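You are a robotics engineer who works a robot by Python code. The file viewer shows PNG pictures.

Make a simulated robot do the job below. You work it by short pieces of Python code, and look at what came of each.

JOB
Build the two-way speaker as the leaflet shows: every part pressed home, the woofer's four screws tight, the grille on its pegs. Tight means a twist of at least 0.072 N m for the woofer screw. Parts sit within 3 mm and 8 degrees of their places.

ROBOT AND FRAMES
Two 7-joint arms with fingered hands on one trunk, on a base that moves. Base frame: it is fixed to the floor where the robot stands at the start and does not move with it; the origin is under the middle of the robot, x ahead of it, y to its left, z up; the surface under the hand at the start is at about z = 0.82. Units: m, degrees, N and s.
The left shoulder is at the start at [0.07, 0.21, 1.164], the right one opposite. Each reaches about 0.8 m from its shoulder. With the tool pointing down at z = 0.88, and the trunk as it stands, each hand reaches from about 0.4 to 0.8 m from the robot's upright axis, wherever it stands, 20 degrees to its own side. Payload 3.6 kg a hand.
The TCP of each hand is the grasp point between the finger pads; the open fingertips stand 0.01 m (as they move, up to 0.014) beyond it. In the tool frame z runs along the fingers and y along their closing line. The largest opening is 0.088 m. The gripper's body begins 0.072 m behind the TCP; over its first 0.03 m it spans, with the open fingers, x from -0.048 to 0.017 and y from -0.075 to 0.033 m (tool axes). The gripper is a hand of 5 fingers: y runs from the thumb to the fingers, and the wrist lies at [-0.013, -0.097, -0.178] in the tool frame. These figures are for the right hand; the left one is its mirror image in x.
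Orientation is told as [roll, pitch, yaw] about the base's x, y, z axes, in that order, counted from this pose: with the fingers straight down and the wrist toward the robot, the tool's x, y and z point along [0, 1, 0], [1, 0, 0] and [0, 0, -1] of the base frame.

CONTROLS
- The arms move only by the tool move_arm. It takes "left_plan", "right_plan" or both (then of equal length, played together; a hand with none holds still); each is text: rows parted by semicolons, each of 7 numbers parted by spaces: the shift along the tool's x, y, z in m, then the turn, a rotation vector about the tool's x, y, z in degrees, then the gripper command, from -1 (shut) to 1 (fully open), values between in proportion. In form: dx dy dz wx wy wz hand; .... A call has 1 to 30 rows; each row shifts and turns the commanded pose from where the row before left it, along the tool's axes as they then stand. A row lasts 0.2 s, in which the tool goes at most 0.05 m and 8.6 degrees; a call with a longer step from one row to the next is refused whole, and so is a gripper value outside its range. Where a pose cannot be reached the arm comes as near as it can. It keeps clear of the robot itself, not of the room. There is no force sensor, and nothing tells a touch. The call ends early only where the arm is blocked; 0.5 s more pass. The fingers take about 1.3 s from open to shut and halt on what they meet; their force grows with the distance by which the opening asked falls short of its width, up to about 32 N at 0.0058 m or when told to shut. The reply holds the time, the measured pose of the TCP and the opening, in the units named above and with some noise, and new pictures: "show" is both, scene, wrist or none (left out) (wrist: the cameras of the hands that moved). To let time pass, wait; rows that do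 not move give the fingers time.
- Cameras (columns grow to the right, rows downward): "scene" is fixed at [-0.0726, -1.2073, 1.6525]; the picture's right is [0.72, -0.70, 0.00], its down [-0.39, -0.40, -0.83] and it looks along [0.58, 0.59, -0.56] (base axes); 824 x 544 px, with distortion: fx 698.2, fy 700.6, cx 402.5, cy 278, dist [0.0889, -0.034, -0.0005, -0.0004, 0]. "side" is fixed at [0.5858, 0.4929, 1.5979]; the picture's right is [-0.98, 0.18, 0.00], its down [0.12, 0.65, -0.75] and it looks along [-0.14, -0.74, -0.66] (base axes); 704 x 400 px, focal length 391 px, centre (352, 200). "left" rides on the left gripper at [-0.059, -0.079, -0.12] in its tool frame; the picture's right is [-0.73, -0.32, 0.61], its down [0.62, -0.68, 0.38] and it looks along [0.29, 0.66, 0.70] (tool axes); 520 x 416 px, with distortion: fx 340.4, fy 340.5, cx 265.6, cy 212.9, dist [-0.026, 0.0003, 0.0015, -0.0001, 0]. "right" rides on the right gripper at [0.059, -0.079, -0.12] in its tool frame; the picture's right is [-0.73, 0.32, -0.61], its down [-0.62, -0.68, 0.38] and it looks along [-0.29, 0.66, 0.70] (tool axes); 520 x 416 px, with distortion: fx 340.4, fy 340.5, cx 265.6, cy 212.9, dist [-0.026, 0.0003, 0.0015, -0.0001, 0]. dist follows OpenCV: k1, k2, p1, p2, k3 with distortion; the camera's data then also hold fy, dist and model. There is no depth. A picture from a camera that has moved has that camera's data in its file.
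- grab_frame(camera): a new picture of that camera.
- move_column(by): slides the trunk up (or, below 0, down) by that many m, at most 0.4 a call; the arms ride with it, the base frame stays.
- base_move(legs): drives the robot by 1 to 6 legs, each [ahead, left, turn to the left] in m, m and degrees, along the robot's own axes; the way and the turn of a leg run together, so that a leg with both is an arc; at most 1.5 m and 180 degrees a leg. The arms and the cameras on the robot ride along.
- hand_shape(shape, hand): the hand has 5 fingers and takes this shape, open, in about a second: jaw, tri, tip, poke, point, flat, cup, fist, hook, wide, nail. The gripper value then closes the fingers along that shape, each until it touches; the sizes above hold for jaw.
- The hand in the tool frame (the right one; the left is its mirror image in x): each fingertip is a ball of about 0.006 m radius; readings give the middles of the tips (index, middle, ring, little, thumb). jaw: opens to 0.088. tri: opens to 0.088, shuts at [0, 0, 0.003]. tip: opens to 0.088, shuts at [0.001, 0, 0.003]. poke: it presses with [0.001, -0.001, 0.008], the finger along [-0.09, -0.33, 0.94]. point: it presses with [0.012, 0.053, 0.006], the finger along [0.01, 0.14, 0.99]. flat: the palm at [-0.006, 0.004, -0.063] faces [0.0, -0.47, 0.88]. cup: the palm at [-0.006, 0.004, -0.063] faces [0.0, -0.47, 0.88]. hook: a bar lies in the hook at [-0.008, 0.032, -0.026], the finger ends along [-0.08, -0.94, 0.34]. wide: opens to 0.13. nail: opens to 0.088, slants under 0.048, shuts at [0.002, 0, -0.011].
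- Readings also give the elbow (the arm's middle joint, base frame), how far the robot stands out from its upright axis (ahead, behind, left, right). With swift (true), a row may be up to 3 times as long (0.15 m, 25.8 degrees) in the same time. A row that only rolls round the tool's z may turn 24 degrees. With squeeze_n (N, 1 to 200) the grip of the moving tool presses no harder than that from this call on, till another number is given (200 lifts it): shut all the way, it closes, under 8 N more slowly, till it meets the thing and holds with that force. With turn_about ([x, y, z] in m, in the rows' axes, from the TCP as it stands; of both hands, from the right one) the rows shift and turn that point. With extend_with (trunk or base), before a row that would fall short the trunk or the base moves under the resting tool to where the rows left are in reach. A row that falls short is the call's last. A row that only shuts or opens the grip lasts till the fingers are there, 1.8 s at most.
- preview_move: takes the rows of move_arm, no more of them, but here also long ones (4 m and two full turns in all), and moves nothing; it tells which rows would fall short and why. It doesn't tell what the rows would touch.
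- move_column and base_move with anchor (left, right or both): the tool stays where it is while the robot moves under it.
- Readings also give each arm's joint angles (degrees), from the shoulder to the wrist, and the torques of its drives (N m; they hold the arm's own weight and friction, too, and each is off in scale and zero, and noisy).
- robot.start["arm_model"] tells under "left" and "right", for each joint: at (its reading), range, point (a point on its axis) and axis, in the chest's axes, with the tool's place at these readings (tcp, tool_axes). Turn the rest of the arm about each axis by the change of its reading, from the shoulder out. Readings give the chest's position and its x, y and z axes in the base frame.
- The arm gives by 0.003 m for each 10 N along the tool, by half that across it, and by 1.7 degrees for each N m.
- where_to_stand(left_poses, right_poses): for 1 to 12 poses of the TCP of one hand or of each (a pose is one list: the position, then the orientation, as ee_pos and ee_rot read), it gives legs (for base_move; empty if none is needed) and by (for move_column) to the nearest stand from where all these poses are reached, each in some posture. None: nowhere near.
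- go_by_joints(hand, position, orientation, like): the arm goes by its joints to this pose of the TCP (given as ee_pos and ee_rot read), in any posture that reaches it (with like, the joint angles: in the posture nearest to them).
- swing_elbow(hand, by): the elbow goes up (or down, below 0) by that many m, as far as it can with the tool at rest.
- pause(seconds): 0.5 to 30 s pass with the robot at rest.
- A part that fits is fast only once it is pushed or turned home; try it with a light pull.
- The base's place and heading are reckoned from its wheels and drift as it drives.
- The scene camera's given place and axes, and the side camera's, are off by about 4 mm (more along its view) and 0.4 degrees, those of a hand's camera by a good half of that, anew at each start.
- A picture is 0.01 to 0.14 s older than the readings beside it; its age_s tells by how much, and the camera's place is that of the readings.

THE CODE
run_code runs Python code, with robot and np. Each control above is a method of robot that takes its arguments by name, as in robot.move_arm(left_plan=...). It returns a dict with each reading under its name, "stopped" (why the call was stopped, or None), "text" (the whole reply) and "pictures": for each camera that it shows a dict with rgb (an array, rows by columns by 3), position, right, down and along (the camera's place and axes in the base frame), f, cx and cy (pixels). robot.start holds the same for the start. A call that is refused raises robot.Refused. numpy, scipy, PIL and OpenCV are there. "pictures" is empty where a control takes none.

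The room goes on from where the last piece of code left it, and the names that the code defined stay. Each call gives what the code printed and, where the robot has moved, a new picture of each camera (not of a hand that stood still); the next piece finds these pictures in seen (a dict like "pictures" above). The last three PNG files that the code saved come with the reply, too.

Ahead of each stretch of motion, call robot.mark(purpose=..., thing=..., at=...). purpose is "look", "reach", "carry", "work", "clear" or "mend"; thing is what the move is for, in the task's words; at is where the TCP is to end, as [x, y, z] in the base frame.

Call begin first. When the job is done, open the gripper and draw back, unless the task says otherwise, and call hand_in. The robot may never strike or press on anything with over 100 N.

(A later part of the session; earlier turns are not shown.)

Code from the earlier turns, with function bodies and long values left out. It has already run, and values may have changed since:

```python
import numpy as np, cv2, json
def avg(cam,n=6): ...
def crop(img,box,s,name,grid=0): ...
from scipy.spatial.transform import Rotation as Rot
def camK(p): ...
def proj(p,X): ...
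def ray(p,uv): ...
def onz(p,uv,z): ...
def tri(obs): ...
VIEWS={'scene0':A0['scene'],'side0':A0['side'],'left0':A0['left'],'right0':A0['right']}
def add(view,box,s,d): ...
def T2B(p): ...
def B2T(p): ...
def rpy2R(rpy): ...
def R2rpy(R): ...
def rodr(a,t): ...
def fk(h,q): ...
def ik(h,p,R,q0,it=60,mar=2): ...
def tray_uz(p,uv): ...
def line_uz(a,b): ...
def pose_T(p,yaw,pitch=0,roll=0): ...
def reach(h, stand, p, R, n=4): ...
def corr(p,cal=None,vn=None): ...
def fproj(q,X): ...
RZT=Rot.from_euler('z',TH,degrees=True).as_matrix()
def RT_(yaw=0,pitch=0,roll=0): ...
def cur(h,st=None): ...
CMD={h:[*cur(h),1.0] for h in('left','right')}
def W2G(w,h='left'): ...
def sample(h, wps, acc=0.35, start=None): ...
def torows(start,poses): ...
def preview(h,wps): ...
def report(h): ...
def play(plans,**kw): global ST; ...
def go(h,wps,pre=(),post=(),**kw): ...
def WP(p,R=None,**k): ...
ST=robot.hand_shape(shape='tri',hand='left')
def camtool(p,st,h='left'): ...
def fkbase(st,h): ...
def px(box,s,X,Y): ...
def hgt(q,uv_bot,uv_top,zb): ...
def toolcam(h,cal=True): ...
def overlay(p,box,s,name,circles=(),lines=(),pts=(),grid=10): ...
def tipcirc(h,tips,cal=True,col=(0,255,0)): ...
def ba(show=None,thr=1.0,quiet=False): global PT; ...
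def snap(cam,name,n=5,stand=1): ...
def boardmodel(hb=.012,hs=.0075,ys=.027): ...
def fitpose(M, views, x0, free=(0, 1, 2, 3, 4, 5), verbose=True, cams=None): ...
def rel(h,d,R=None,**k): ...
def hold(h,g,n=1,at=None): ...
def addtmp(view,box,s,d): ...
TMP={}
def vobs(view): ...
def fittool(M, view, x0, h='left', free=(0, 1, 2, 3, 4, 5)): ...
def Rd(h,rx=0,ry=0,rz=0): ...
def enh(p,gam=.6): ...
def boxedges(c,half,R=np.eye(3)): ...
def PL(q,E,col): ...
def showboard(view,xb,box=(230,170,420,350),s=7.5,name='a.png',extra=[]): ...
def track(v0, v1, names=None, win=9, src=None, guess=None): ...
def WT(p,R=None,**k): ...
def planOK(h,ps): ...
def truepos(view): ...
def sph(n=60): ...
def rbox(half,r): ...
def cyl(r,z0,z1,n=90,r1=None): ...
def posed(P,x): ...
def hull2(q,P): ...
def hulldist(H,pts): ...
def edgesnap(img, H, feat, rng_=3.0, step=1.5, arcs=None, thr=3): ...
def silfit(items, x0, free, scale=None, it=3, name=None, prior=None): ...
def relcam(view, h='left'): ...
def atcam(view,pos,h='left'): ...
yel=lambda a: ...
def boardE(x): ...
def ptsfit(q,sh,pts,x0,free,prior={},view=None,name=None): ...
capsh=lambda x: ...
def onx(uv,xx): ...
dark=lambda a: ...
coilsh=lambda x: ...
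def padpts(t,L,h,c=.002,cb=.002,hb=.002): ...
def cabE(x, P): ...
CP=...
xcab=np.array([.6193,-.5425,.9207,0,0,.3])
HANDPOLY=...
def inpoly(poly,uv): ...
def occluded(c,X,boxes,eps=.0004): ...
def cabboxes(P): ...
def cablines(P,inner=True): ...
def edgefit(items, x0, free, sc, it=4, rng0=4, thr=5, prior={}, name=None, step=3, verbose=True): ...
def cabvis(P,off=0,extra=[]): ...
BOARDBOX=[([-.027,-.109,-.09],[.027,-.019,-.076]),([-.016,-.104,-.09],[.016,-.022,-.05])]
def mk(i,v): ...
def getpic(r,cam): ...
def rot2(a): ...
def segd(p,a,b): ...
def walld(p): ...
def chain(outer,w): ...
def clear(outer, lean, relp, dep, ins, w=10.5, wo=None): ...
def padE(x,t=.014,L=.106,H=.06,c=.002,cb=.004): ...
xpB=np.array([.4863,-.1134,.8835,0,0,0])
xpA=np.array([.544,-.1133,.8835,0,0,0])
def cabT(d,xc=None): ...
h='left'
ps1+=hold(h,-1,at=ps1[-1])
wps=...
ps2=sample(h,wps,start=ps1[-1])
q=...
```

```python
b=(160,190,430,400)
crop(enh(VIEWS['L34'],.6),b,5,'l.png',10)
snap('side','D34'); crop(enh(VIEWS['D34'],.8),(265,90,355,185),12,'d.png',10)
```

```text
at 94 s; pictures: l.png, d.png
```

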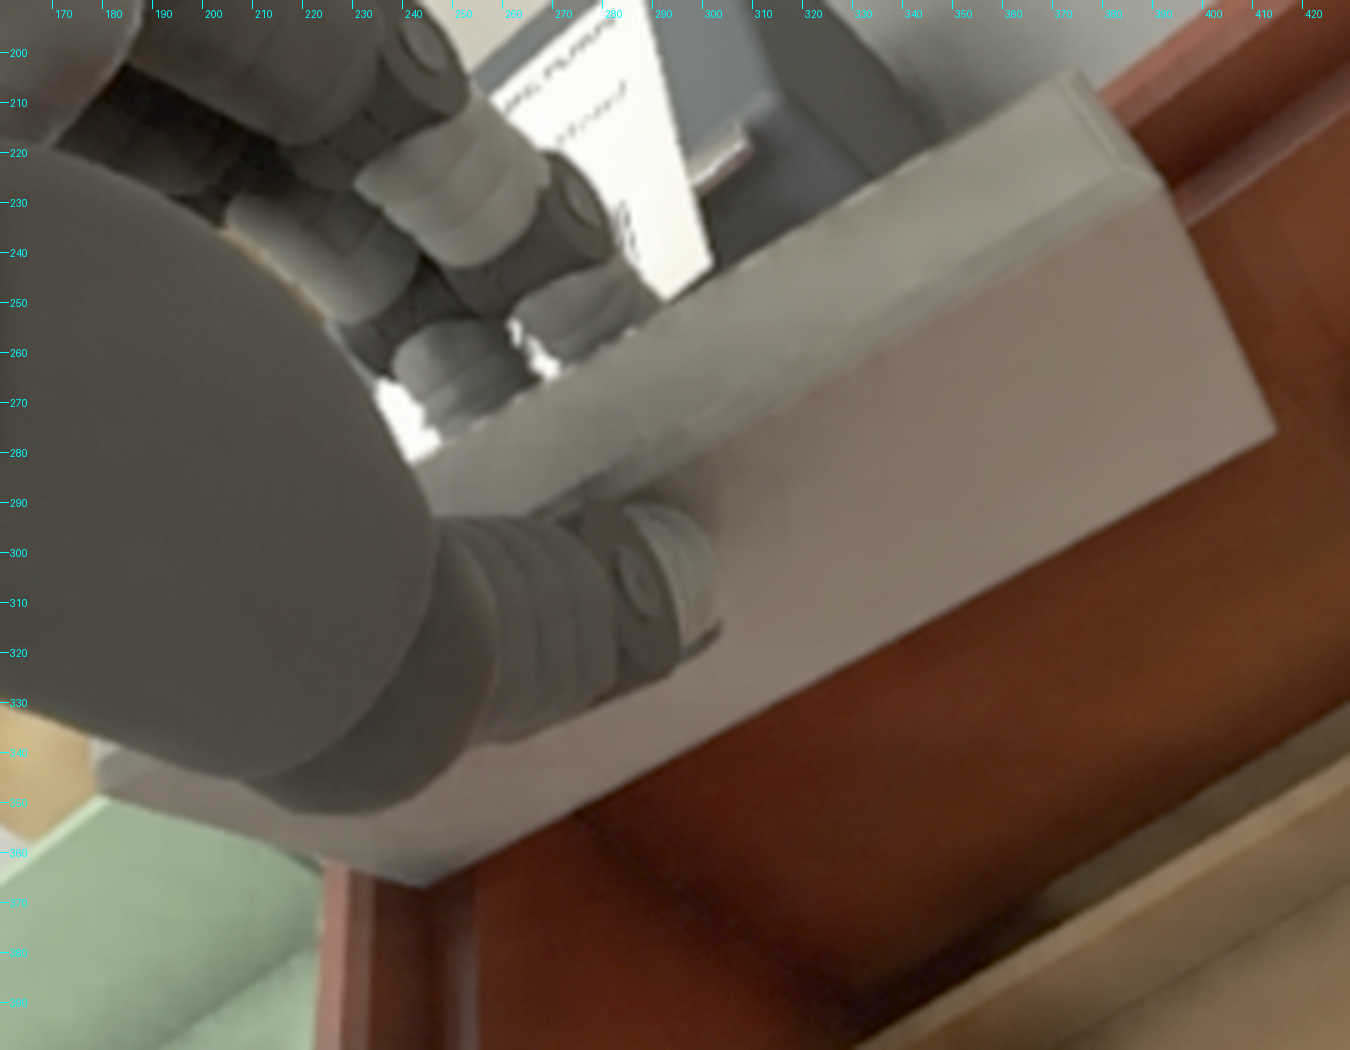

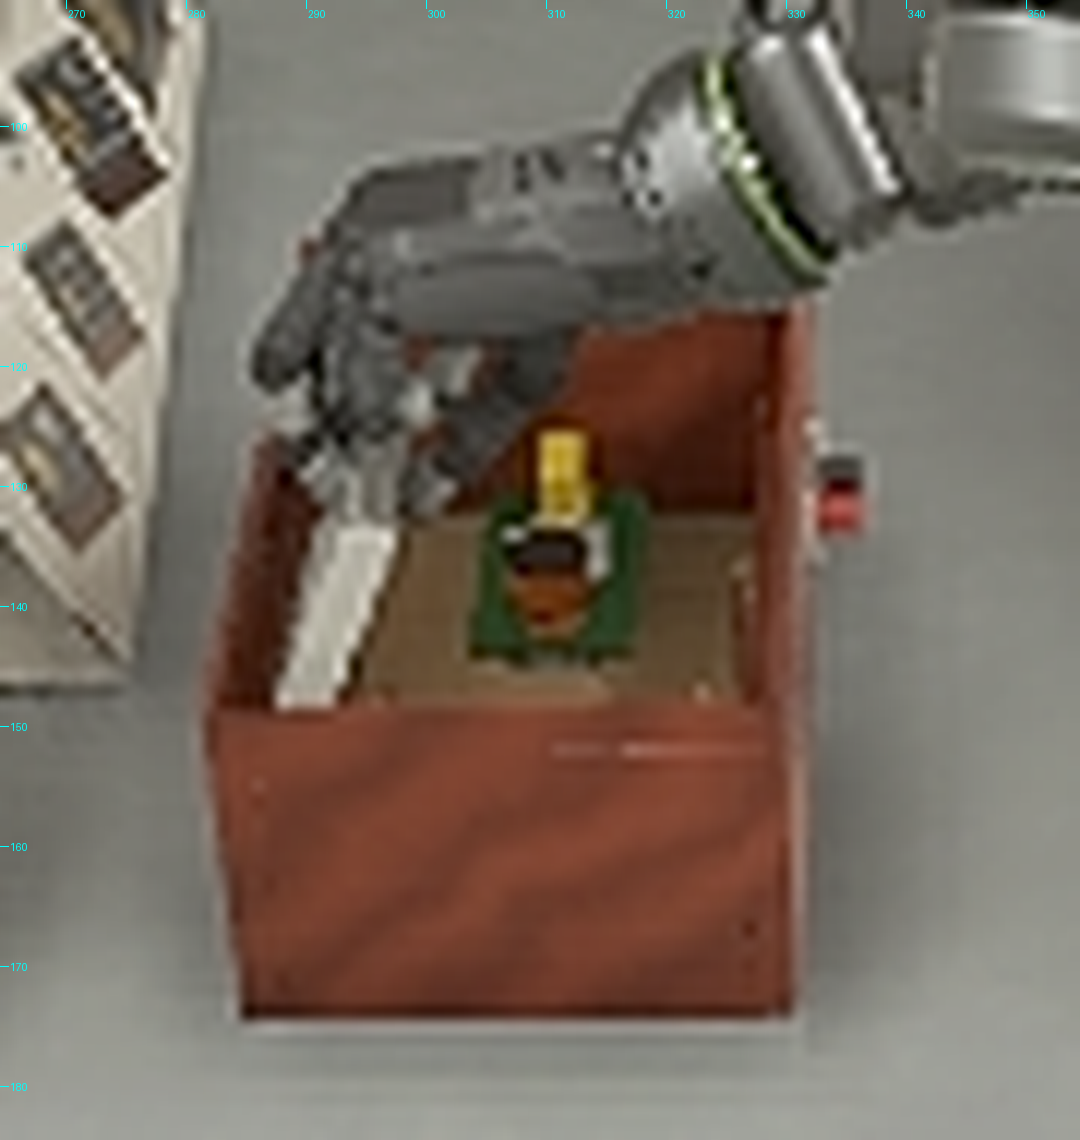

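```python
b=(160,190,430,400)
PM={'t_mm':[-.007,-.053,-.002],'t_pm':[.007,-.053,-.002],'b_mm':[-.007,-.053,-.056],'b_mp':[-.007,.053,-.056],'t_mp':[-.007,.053,-.002]}
TMP['L34']={}
addtmp('L34',b,5,{'t_mm':(1166,186),'t_pm':(1075,68),'b_mm':(1277,431),'b_mp':(425,886),'t_mp':(97,792)})
P34=truepos('L34'); q=atcam('L34',P34)
xp=fitpose(PM,['L34'],[.654,-.482,.954,0,-16,0],cams=[q])
print('rel',xp[:3]-P34)
for n in PM: print(n,posed(np.array(PM[n]),xp))
PADPOLY=hull2(q,posed(padpts(.014,.106,.06),xp))
def cabfit(view,q,x0,mask,name='l2.png',free=(0,1,2,5),extra=[]):
    return edgefit([dict(view=view,cam=q,lines=lambda x:cabE(x,CP),vis=cabvis(CP,0,BOARDBOX+extra),mask=[HANDPOLY]+mask)],x0,free,[.001]*3+[1]*3,name=name,rng0=5)
xc=cabfit('L34',q,[.62,-.5423,.9195,0,0,.5],[PADPOLY.tolist()])
overlay(enh(VIEWS['L34'],.6),(160,170,520,416),3.8,'l.png',lines=PL(q,padE(xp),(255,0,0))+PL(q,[e for e in cabE(xc,CP) if e[:,0].min()>.63 or e[:,1].min()>-.45],(0,255,255)))
```

```text
['L34'] pose [ 0.6488 -0.4866  0.9556] [  9.88 -22.94  -0.05] rms 0.49 sd [0.47 0.18 0.43 0.26 0.28 0.26] [('b_mp', [-1.0, -0.0])]
rel [-0.0045 -0.0014  0.0047]
t_mm [ 0.6449 -0.5382  0.9423]
t_pm [ 0.6578 -0.5387  0.9477]
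b_mm [ 0.6658 -0.5292  0.8933]
b_mp [ 0.6623 -0.4247  0.911 ]
t_mp [ 0.6414 -0.4338  0.96  ]
edgefit [ 619.11 -544.11  919.6     0.36] n 438 med 0.23 sd [0.36 0.19 0.31 0.16]
at 94 s; pictures: l2.png, l.png
```

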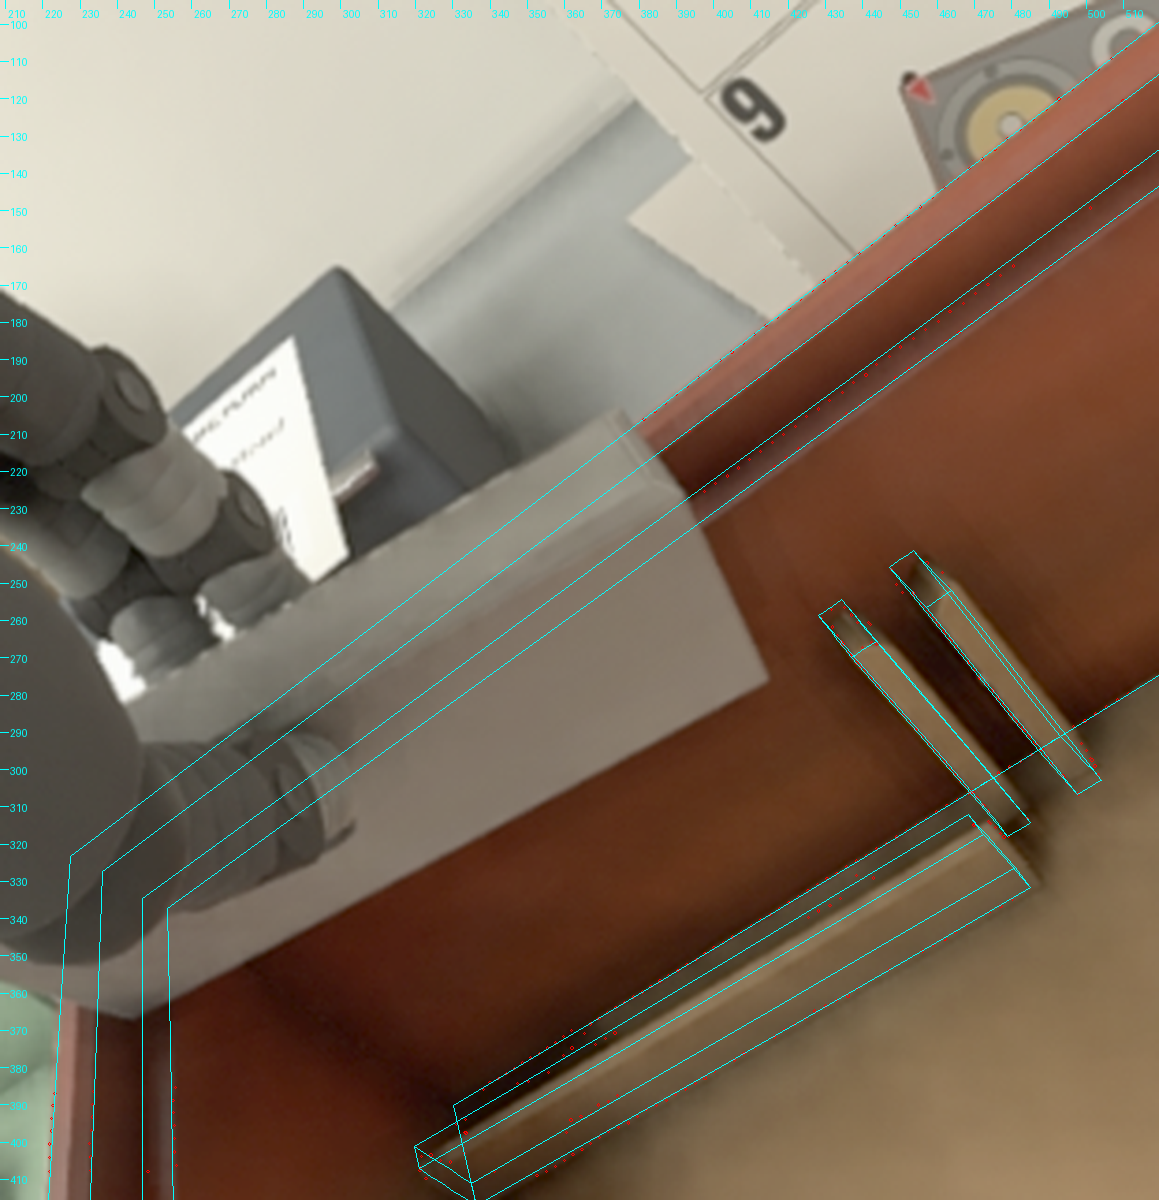

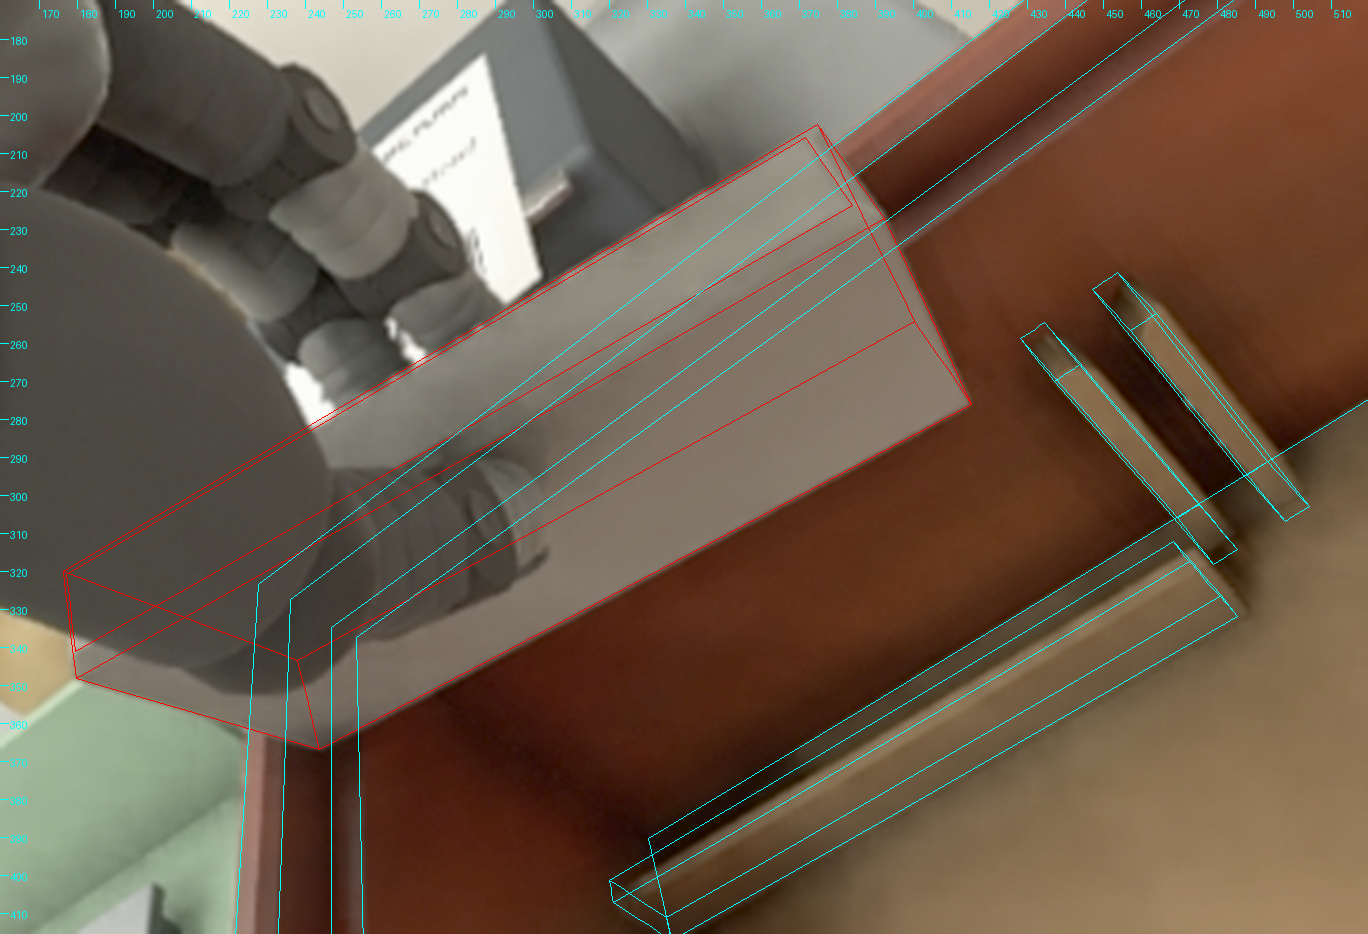

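```python
def clear2(outer,lean,relp,dep,ins,w=8.4,wo=None,shift=0):
    Rp=rot2(lean); ch,inn=chain(outer,w)
    oc=Rp@np.array([7,4]); ic=Rp@np.array([-7,4]); bz=16-ins
    s=(16-bz-ic[1])/np.cos(np.radians(lean)); xi=ic[0]-max(s,0)*np.sin(np.radians(lean)); bx=-7.5-(xi+oc[0])/2; slack=15-(oc[0]-xi)
    B=np.array([bx,bz]); ball=B+Rp@np.array([ch[0][0][0]+(1 if outer=='f' else -1)*0.3,60-dep]); Rh=rot2(lean+relp)
    tcp=ball-Rh@np.array(ch[0][0])
    if wo: ch,inn=chain(outer,wo)
    pts=[(tcp+[-shift,0]+Rh@np.array(a),r) for a,r in ch]
    d=min(walld(pts[i][0]*(1-t)+pts[i+1][0]*t)-(pts[i][1]*(1-t)+pts[i+1][1]*t) for i in range(2) for t in np.linspace(0,1,15))
    return [float(round(d,1)),float(round(slack,1)),np.round(tcp,1).tolist()]
for outer in 'ft':
  for dep in(6,9):
    for lean in(16,17,18,20,22):
        print(outer,dep,lean,[clear2(outer,lean,1,dep,ins) for ins in(4,6)],clear2(outer,lean,1,dep,6,wo=15.5,shift=2)[0])
print(ST['left_fingertips'])
```

```text
f 6 16 [[2.2, 0.9, [-21.5, 66.7]], [1.4, 0.4, [-21.2, 64.7]]] 0.3
f 6 17 [[3.2, 0.9, [-22.4, 66.4]], [2.4, 0.3, [-22.1, 64.4]]] 1.3
f 6 18 [[4.2, 0.9, [-23.2, 66.1]], [3.4, 0.3, [-22.9, 64.1]]] 2.4
f 6 20 [[6.2, 0.9, [-24.9, 65.5]], [5.5, 0.2, [-24.5, 63.5]]] 4.4
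f 6 22 [[8.2, 0.8, [-26.5, 64.8]], [7.5, 0.0, [-26.1, 62.8]]] 6.5
f 9 16 [[0.7, 0.9, [-20.7, 63.8]], [-0.0, 0.4, [-20.4, 61.8]]] -1.1
f 9 17 [[1.7, 0.9, [-21.5, 63.6]], [1.0, 0.3, [-21.2, 61.6]]] -0.1
f 9 18 [[2.7, 0.9, [-22.3, 63.3]], [2.0, 0.3, [-22.0, 61.3]]] 1.0
f 9 20 [[4.7, 0.9, [-23.8, 62.7]], [4.1, 0.2, [-23.5, 60.7]]] 3.1
f 9 22 [[6.8, 0.8, [-25.3, 62.0]], [6.2, 0.0, [-24.9, 60.0]]] 5.1
t 6 16 [[0.7, 0.9, [-21.9, 66.0]], [-0.3, 0.4, [-21.7, 64.0]]] -1.3
t 6 17 [[1.6, 0.9, [-22.8, 65.7]], [0.7, 0.3, [-22.5, 63.7]]] -0.2
t 6 18 [[2.6, 0.9, [-23.6, 65.4]], [1.7, 0.3, [-23.3, 63.4]]] 0.8
t 6 20 [[4.6, 0.9, [-25.2, 64.8]], [3.8, 0.2, [-24.9, 62.8]]] 2.9
t 6 22 [[6.7, 0.8, [-26.8, 64.1]], [5.8, 0.0, [-26.4, 62.1]]] 4.9
t 9 16 [[-1.1, 0.9, [-21.1, 63.1]], [-2.0, 0.4, [-20.8, 61.1]]] -2.9
t 9 17 [[-0.1, 0.9, [-21.9, 62.9]], [-1.0, 0.3, [-21.6, 60.9]]] -2.0
t 9 18 [[0.9, 0.9, [-22.7, 62.6]], [-0.0, 0.3, [-22.4, 60.6]]] -0.9
t 9 20 [[2.9, 0.9, [-24.2, 62.0]], [2.0, 0.2, [-23.8, 60.0]]] 1.1
t 9 22 [[4.9, 0.8, [-25.7, 61.3]], [4.0, 0.0, [-25.3, 59.3]]] 3.1
[[-0.0075, 0.0083, 0.0033], [0.0075, 0.009, 0.0033], [0.0216, -0.0052, -0.055], [0.0306, -0.0045, -0.059], [0.0003, -0.0127, 0.0031]]
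at 94 s; pictures: none, as the robot has not moved
```

```python
def RV(x): return Rot.from_rotvec(x[3:6],degrees=True).as_matrix()
def compose(xc,d,rv=(0,0,0)):
    return np.r_[posed(np.array(d,float),xc),Rot.from_matrix(RV(xc)@Rot.from_rotvec(rv,degrees=True).as_matrix()).as_rotvec(degrees=True)]
def objWP(h,P,xo,xd,cmd=None,**k):
    # waypoint that takes the held object from pose xo (TCP at P) to xd
    cmd=CMD[h] if cmd is None else cmd
    dR=RV(xd)@RV(xo).T; P2=xd[:3]+dR@(P-xo[:3])
    return dict(p=cmd[0]+T2B(P2-P),R=RZT@dR@RZT.T@cmd[1],**k)
h='left'
xd=compose(xc,[.0365,.0585,.032],[0,-18,0])
w2=objWP(h,P34,xp,xd,v=.05)
# half way: corner off the ledge
xm=np.r_[xp[:3]+[.002,-.004,.005],6,-21,0]
w1=objWP(h,P34,xp,xm,v=.05,b=.003)
print(posed(np.array(PM['b_mp']),xm),posed(np.array(PM['b_mp']),xd),posed(np.array([.007,.053,-.056]),xd),B2T(w2['p']),R2rpy(RZT.T@w2['R']))
ps=sample(h,[w1,w2],acc=.15)
xe=compose(xc,[.039,.0593,-.0209],[0,-18,0])
ps3=sample(h,[objWP(h,P34,xp,xe,v=.05)],start=ps[-1])
print(len(ps),planOK(h,ps+ps3))
if planOK(h,ps+ps3):
    robot.mark(purpose='mend',thing='pad',at=w2['p'].tolist())
    play({h:ps})
    snap('left','L35'); P35=truepos('L35'); q=atcam('L35',P35)
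    xg=xd.copy(); xg[:3]+=P35-(P34+B2T(CMD[h][0]-VIEWS['L34']['cmd'][0]))
    overlay(enh(VIEWS['L35'],.6),(160,150,520,416),3.8,'l.png',lines=PL(q,padE(xg),(255,0,0)))
```

```text
[ 0.6633 -0.432   0.9116] [ 0.6656 -0.4323  0.8962] [ 0.6789 -0.4322  0.9005] [ 0.6638 -0.4822  0.9444] [-10.2581 -18.7299   3.1168]
7 True
TEXT: ["left joints allow a turn about the tool's z of: [160.0, -100.0]"]
left t 95.7 T [ 0.6605 -0.4835  0.9472] rpy [-10.2 -18.9   2.7] err mm [-3.3 -1.3  2.8] deg [ 0.1 -0.2 -0.4] w 0.0095 chest 1.1635 
   q [101.3, 9.4, -118.4, 97.6, 34.5, -64.2, 118.9] 
   tq [14.18, 4.66, 0.59, -1.7, 0.56, -1.6, -0.1] stopped None
L35 tool by cam pose [ 0.6601 -0.4853  0.9479] minus cmd [-3.8 -3.1  3.5] [ 0.12 -0.17 -0.32]
at 96 s; pictures: scene, left, side, l.png
```

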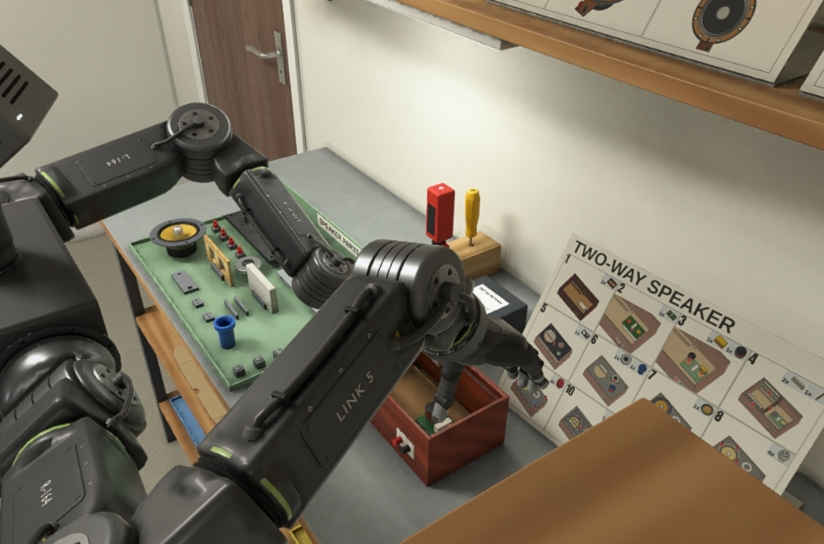

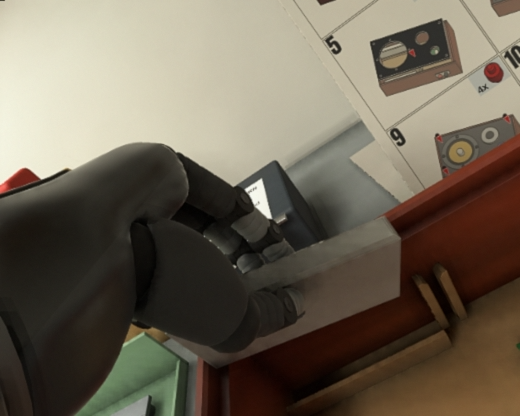

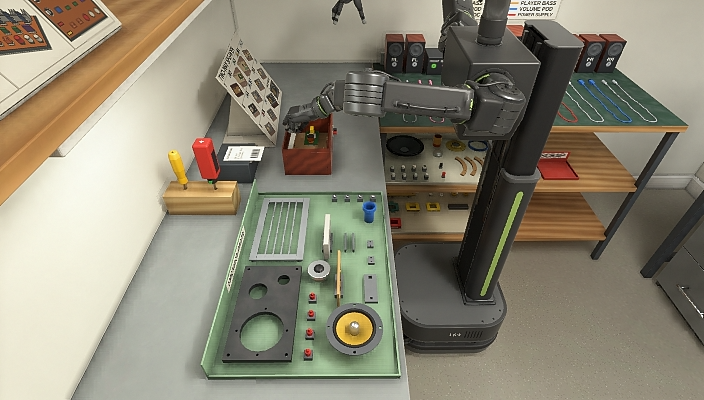

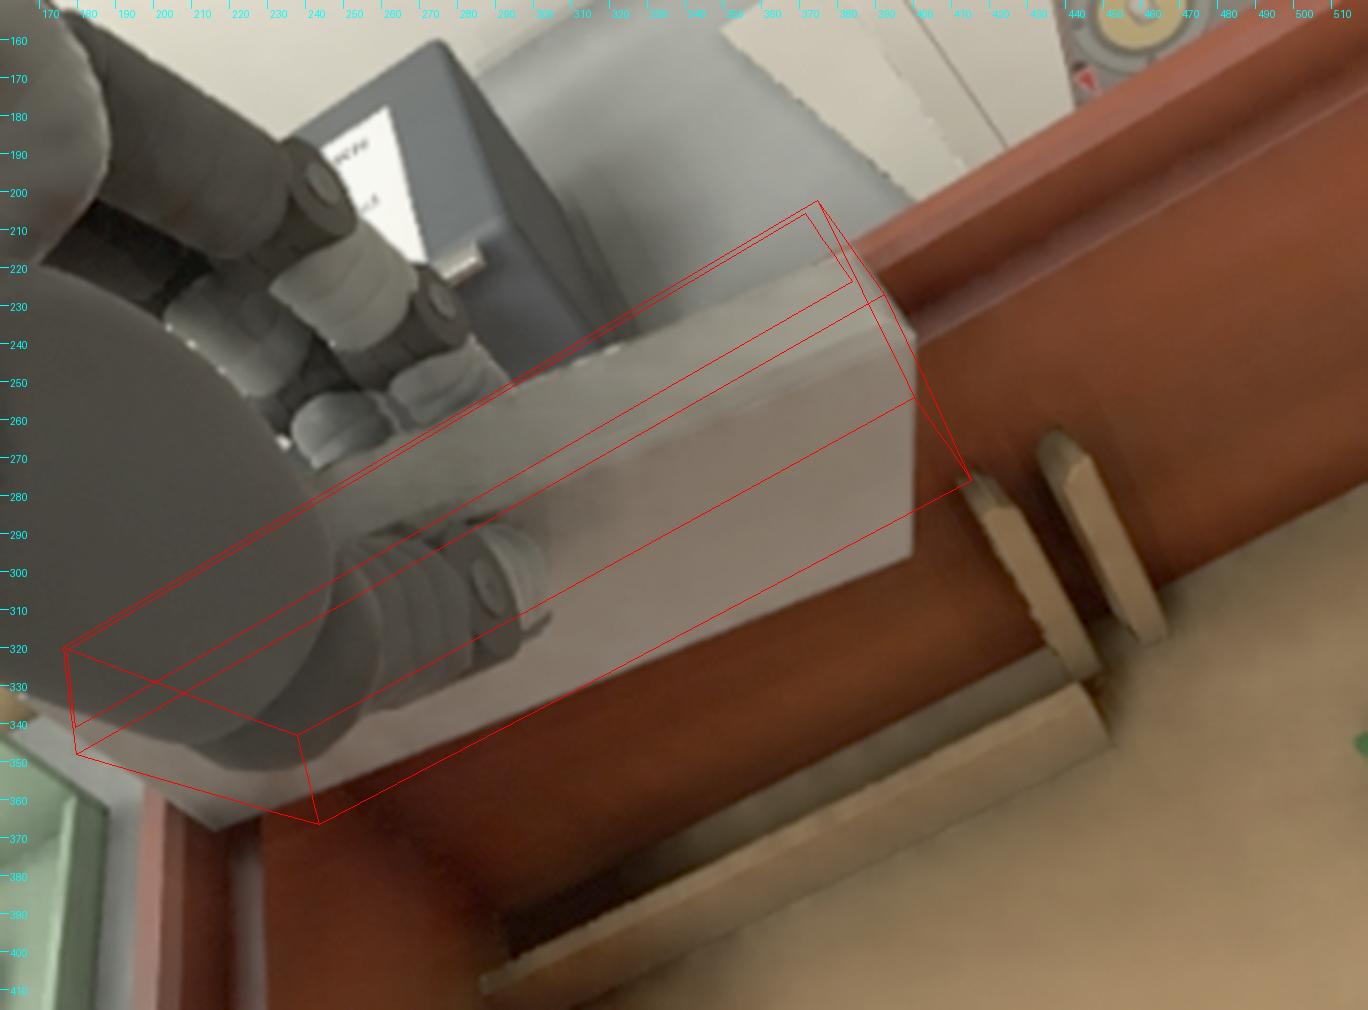

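```python
b=(160,150,520,416)
TMP['L35']={}
addtmp('L35',b,3.8,{'t_mm':(916,337),'t_pm':(853,243),'b_mm':(913,555),'b_mp':(217,830)})
xp5=fitpose(PM,['L35'],xp,cams=[q])
print('rel',xp5[:3]-P35)
for n in PM: print(n,posed(np.array(PM[n]),xp5))
PADPOLY=hull2(q,posed(padpts(.014,.106,.06),xp5))
xc5=cabfit('L35',q,xc,[PADPOLY.tolist()])
overlay(enh(VIEWS['L35'],.6),(130,170,430,400),4.5,'l.png',lines=PL(q,padE(xp5),(255,0,0)))
def tipsT(h,P,R=None):
    R=CMD[h][1] if R is None else R
    return P+B2T(np.array(ST[h+'_fingertips'])@R.T)
t=tipsT(h,P35); print((t-xp5[:3])@RV(xp5)*1000)
snap('side','D35'); crop(enh(VIEWS['D35'],.8),(265,90,355,185),12,'d.png',10)
```

```text
['L35'] pose [ 0.6577 -0.489   0.9533] [ 13.7  -15.71   1.71] rms 0.38 sd [0.63 0.23 0.5  0.33 0.39 0.26] [('t_pm', [0.0, 0.9])]
rel [-0.0024 -0.0038  0.0056]
t_mm [ 0.6548 -0.54    0.9373]
t_pm [ 0.6683 -0.54    0.9412]
b_mm [ 0.6691 -0.5271  0.8869]
b_mp [ 0.6626 -0.4242  0.9112]
t_mp [ 0.6483 -0.437   0.9617]
edgefit [ 619.64 -543.96  919.74    0.61] n 480 med 0.34 sd [0.34 0.19 0.36 0.15]
[[ 10.0264  -5.1597  -7.576 ]
 [ 10.3381   9.6551 -12.4312]
 [ -7.2715  42.701   35.2913]
 [ -8.6543  53.0714  35.2596]
 [-10.5159  -0.4049  -8.3301]]
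at 96 s; pictures: l2.png, l.png, d.png
```

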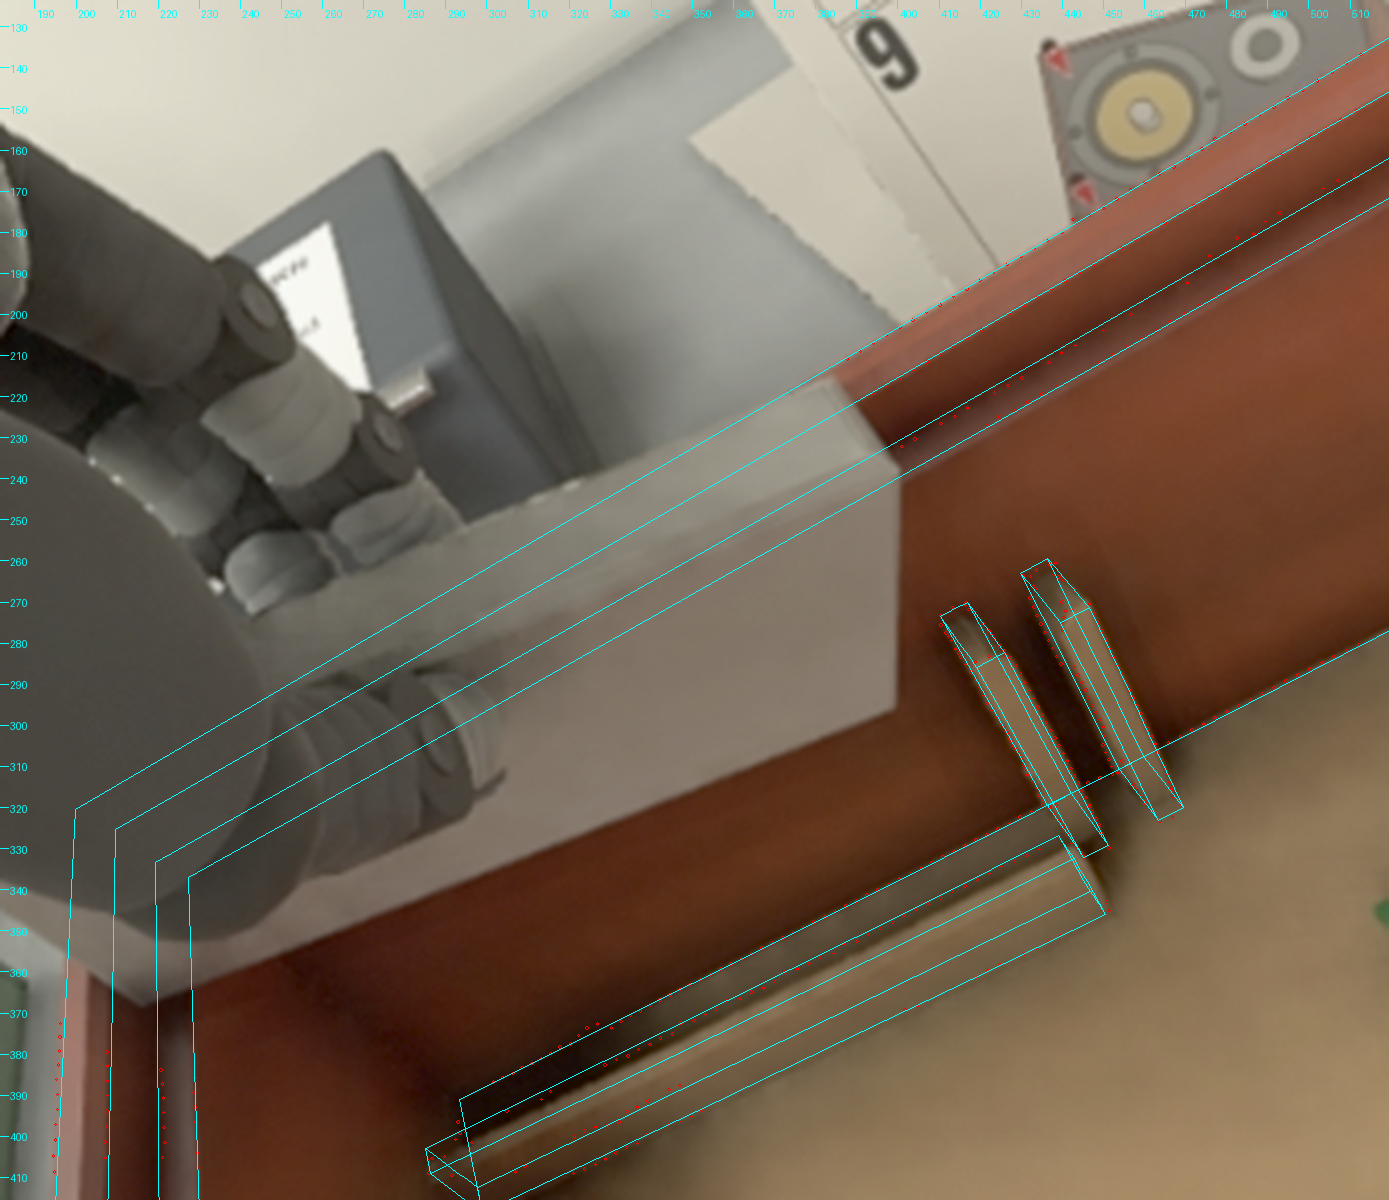

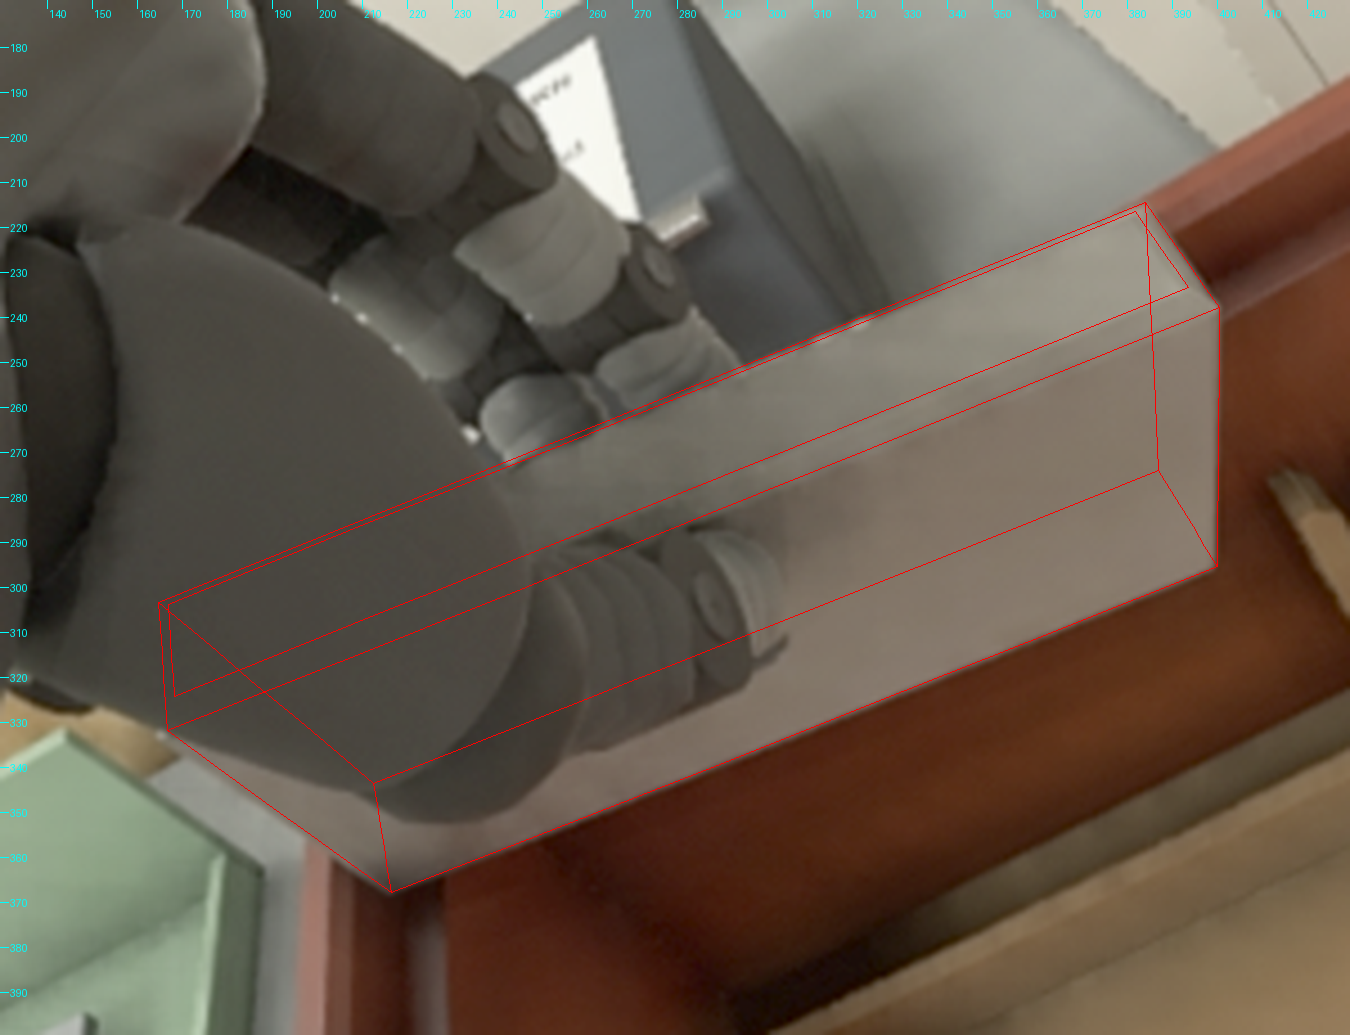

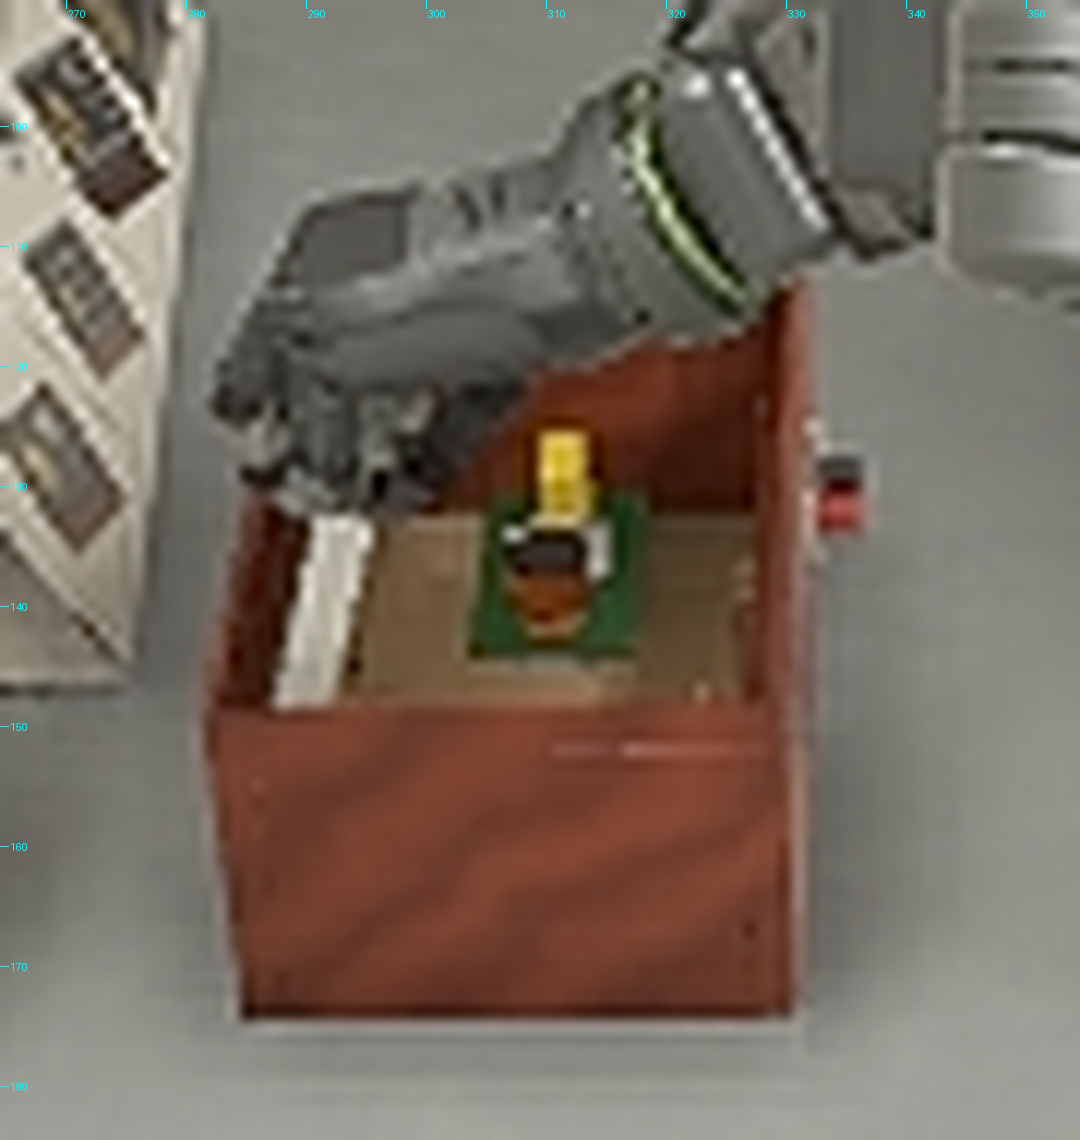

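```python
h='left'
wps=[rel(h,[-.005,-.002,.014],v=.06,b=.004),rel(h,[-.014,-.026,.008],RT_(.4,-14,-4),v=.08,b=.008),WP([.643,-.507,.915],RT_(.4,-10,0),v=.08)]
ps=sample(h,wps,acc=.25)
print(len(ps),planOK(h,ps))
if planOK(h,ps):
    robot.mark(purpose='mend',thing='pad',at=T2B([.64,-.508,.915]).tolist())
    play({h:ps})
    snap('left','L36'); P36=truepos('L36'); q=atcam('L36',P36); print(ST['left_fingertips'])
    crop(enh(VIEWS['L36'],.6),(130,150,460,416),4,'l.png',10)
```

```text
8 True
TEXT: ["left joints allow a turn about the tool's z of: [60.0, -50.0]"]
left t 98.5 T [ 0.6399 -0.5053  0.9164] rpy [ -0.1 -10.1   0.5] err mm [-3.1  1.7  1.4] deg [-0.1 -0.1  0.1] w 0.0092 chest 1.1615 
   q [100.5, 0.7, -118.2, 89.5, 49.7, -67.0, 107.2] 
   tq [19.13, 1.32, 4.07, -0.95, -0.57, -0.12, 0.04] stopped None
L36 tool by cam pose [ 0.6402 -0.5069  0.9165] minus cmd [-2.8  0.1  1.5] [ 0.11 -0.14  0.02]
[[-0.0063, 0.009, 0.0036], [0.0086, 0.0098, 0.0029], [0.021, -0.0038, -0.0549], [0.0306, -0.0045, -0.059], [0.0016, -0.0111, 0.0021]]
at 99 s; pictures: scene, left, side, l.png
```

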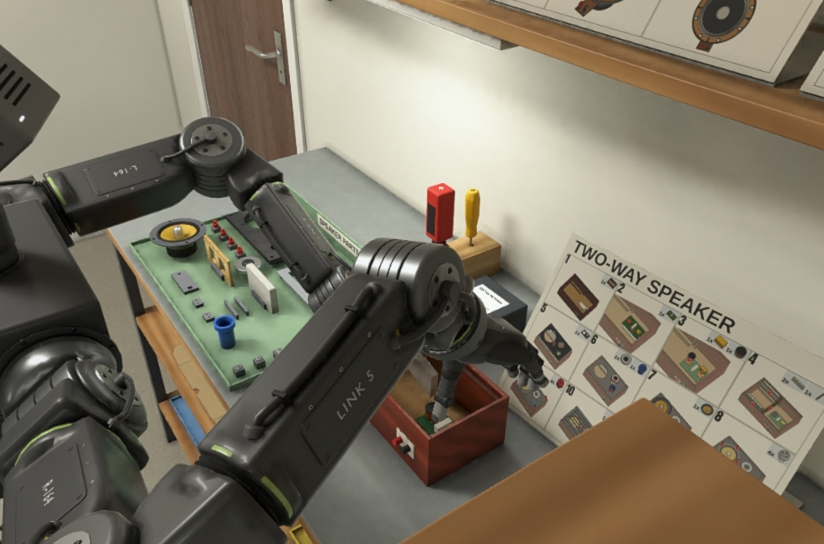

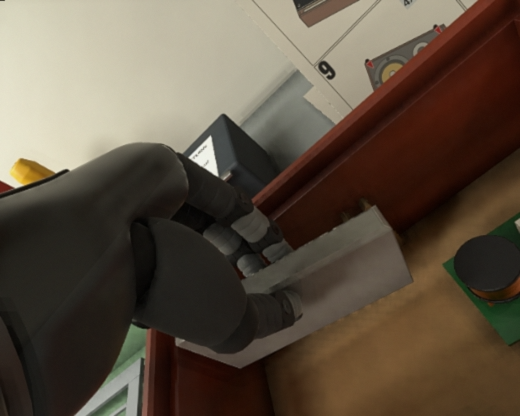

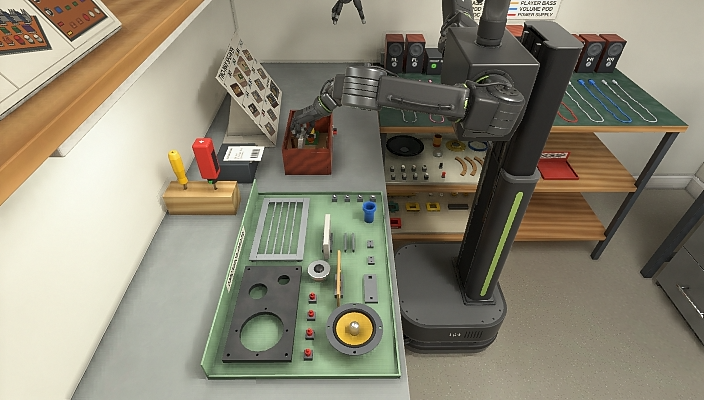

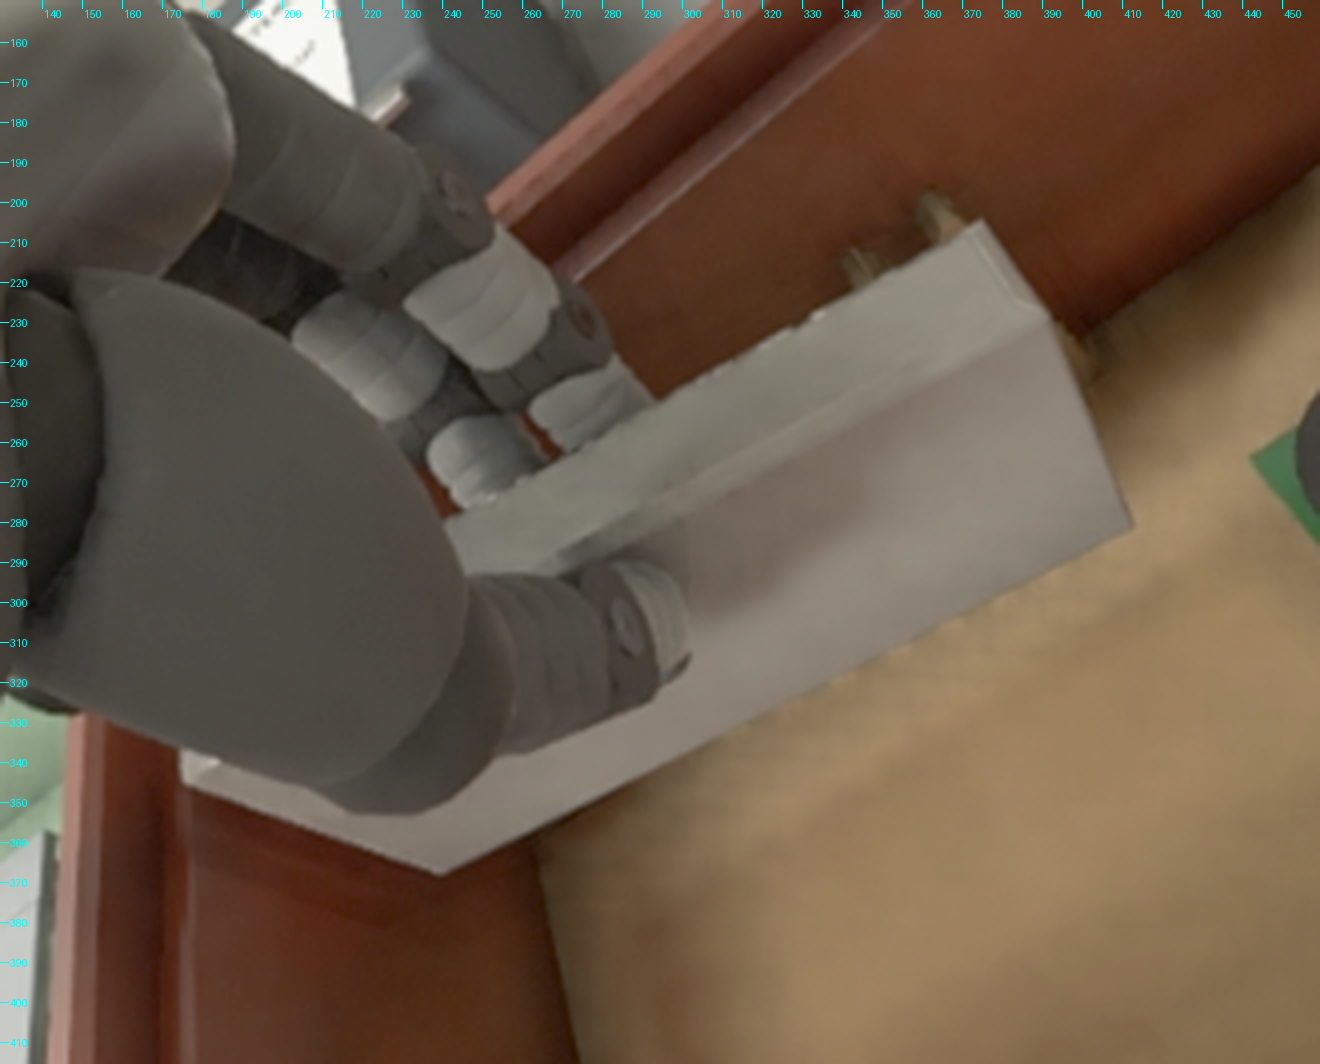

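```python
b=(130,150,460,416)
TMP['L36']={}
addtmp('L36',b,4,{'t_mm':(1050,317),'t_pm':(982,220),'b_mm':(1133,525),'b_mp':(442,875),'t_mp':(183,781)})
xp6=fitpose(PM,['L36'],np.r_[P36+[0,0,.005],10,-10,0],cams=[q])
print('rel',xp6[:3]-P36)
for n in PM: print(n,posed(np.array(PM[n]),xp6))
PADPOLY=hull2(q,posed(padpts(.014,.106,.06),xp6))
xc6=cabfit('L36',q,xc,[PADPOLY.tolist()])
t=tipsT(h,P36); print((t-xp6[:3])@RV(xp6)*1000)
```

```text
['L36'] pose [ 0.6374 -0.5081  0.9225] [11.52 -7.38 -1.49] rms 0.46 sd [0.31 0.15 0.41 0.29 0.26 0.23] [('b_mp', [-1.3, -0.1])]
rel [-0.0025 -0.0012  0.0059]
t_mm [ 0.63   -0.5594  0.909 ]
t_pm [ 0.6439 -0.5599  0.9107]
b_mm [ 0.6371 -0.5487  0.8565]
b_mp [ 0.6384 -0.4449  0.8778]
t_mp [ 0.6314 -0.4556  0.9303]
edgefit [ 619.83 -542.3   919.91    0.06] n 352 med 0.2 sd [0.47 0.38 0.3  0.17]
[[ 11.1471  -6.3072  -8.193 ]
 [ 11.2308   8.4658 -10.4047]
 [ -5.7378  31.1041  43.2528]
 [ -7.0755  41.2654  45.3552]
 [ -9.3419   0.6292  -9.0629]]
at 99 s; pictures: l2.png
```

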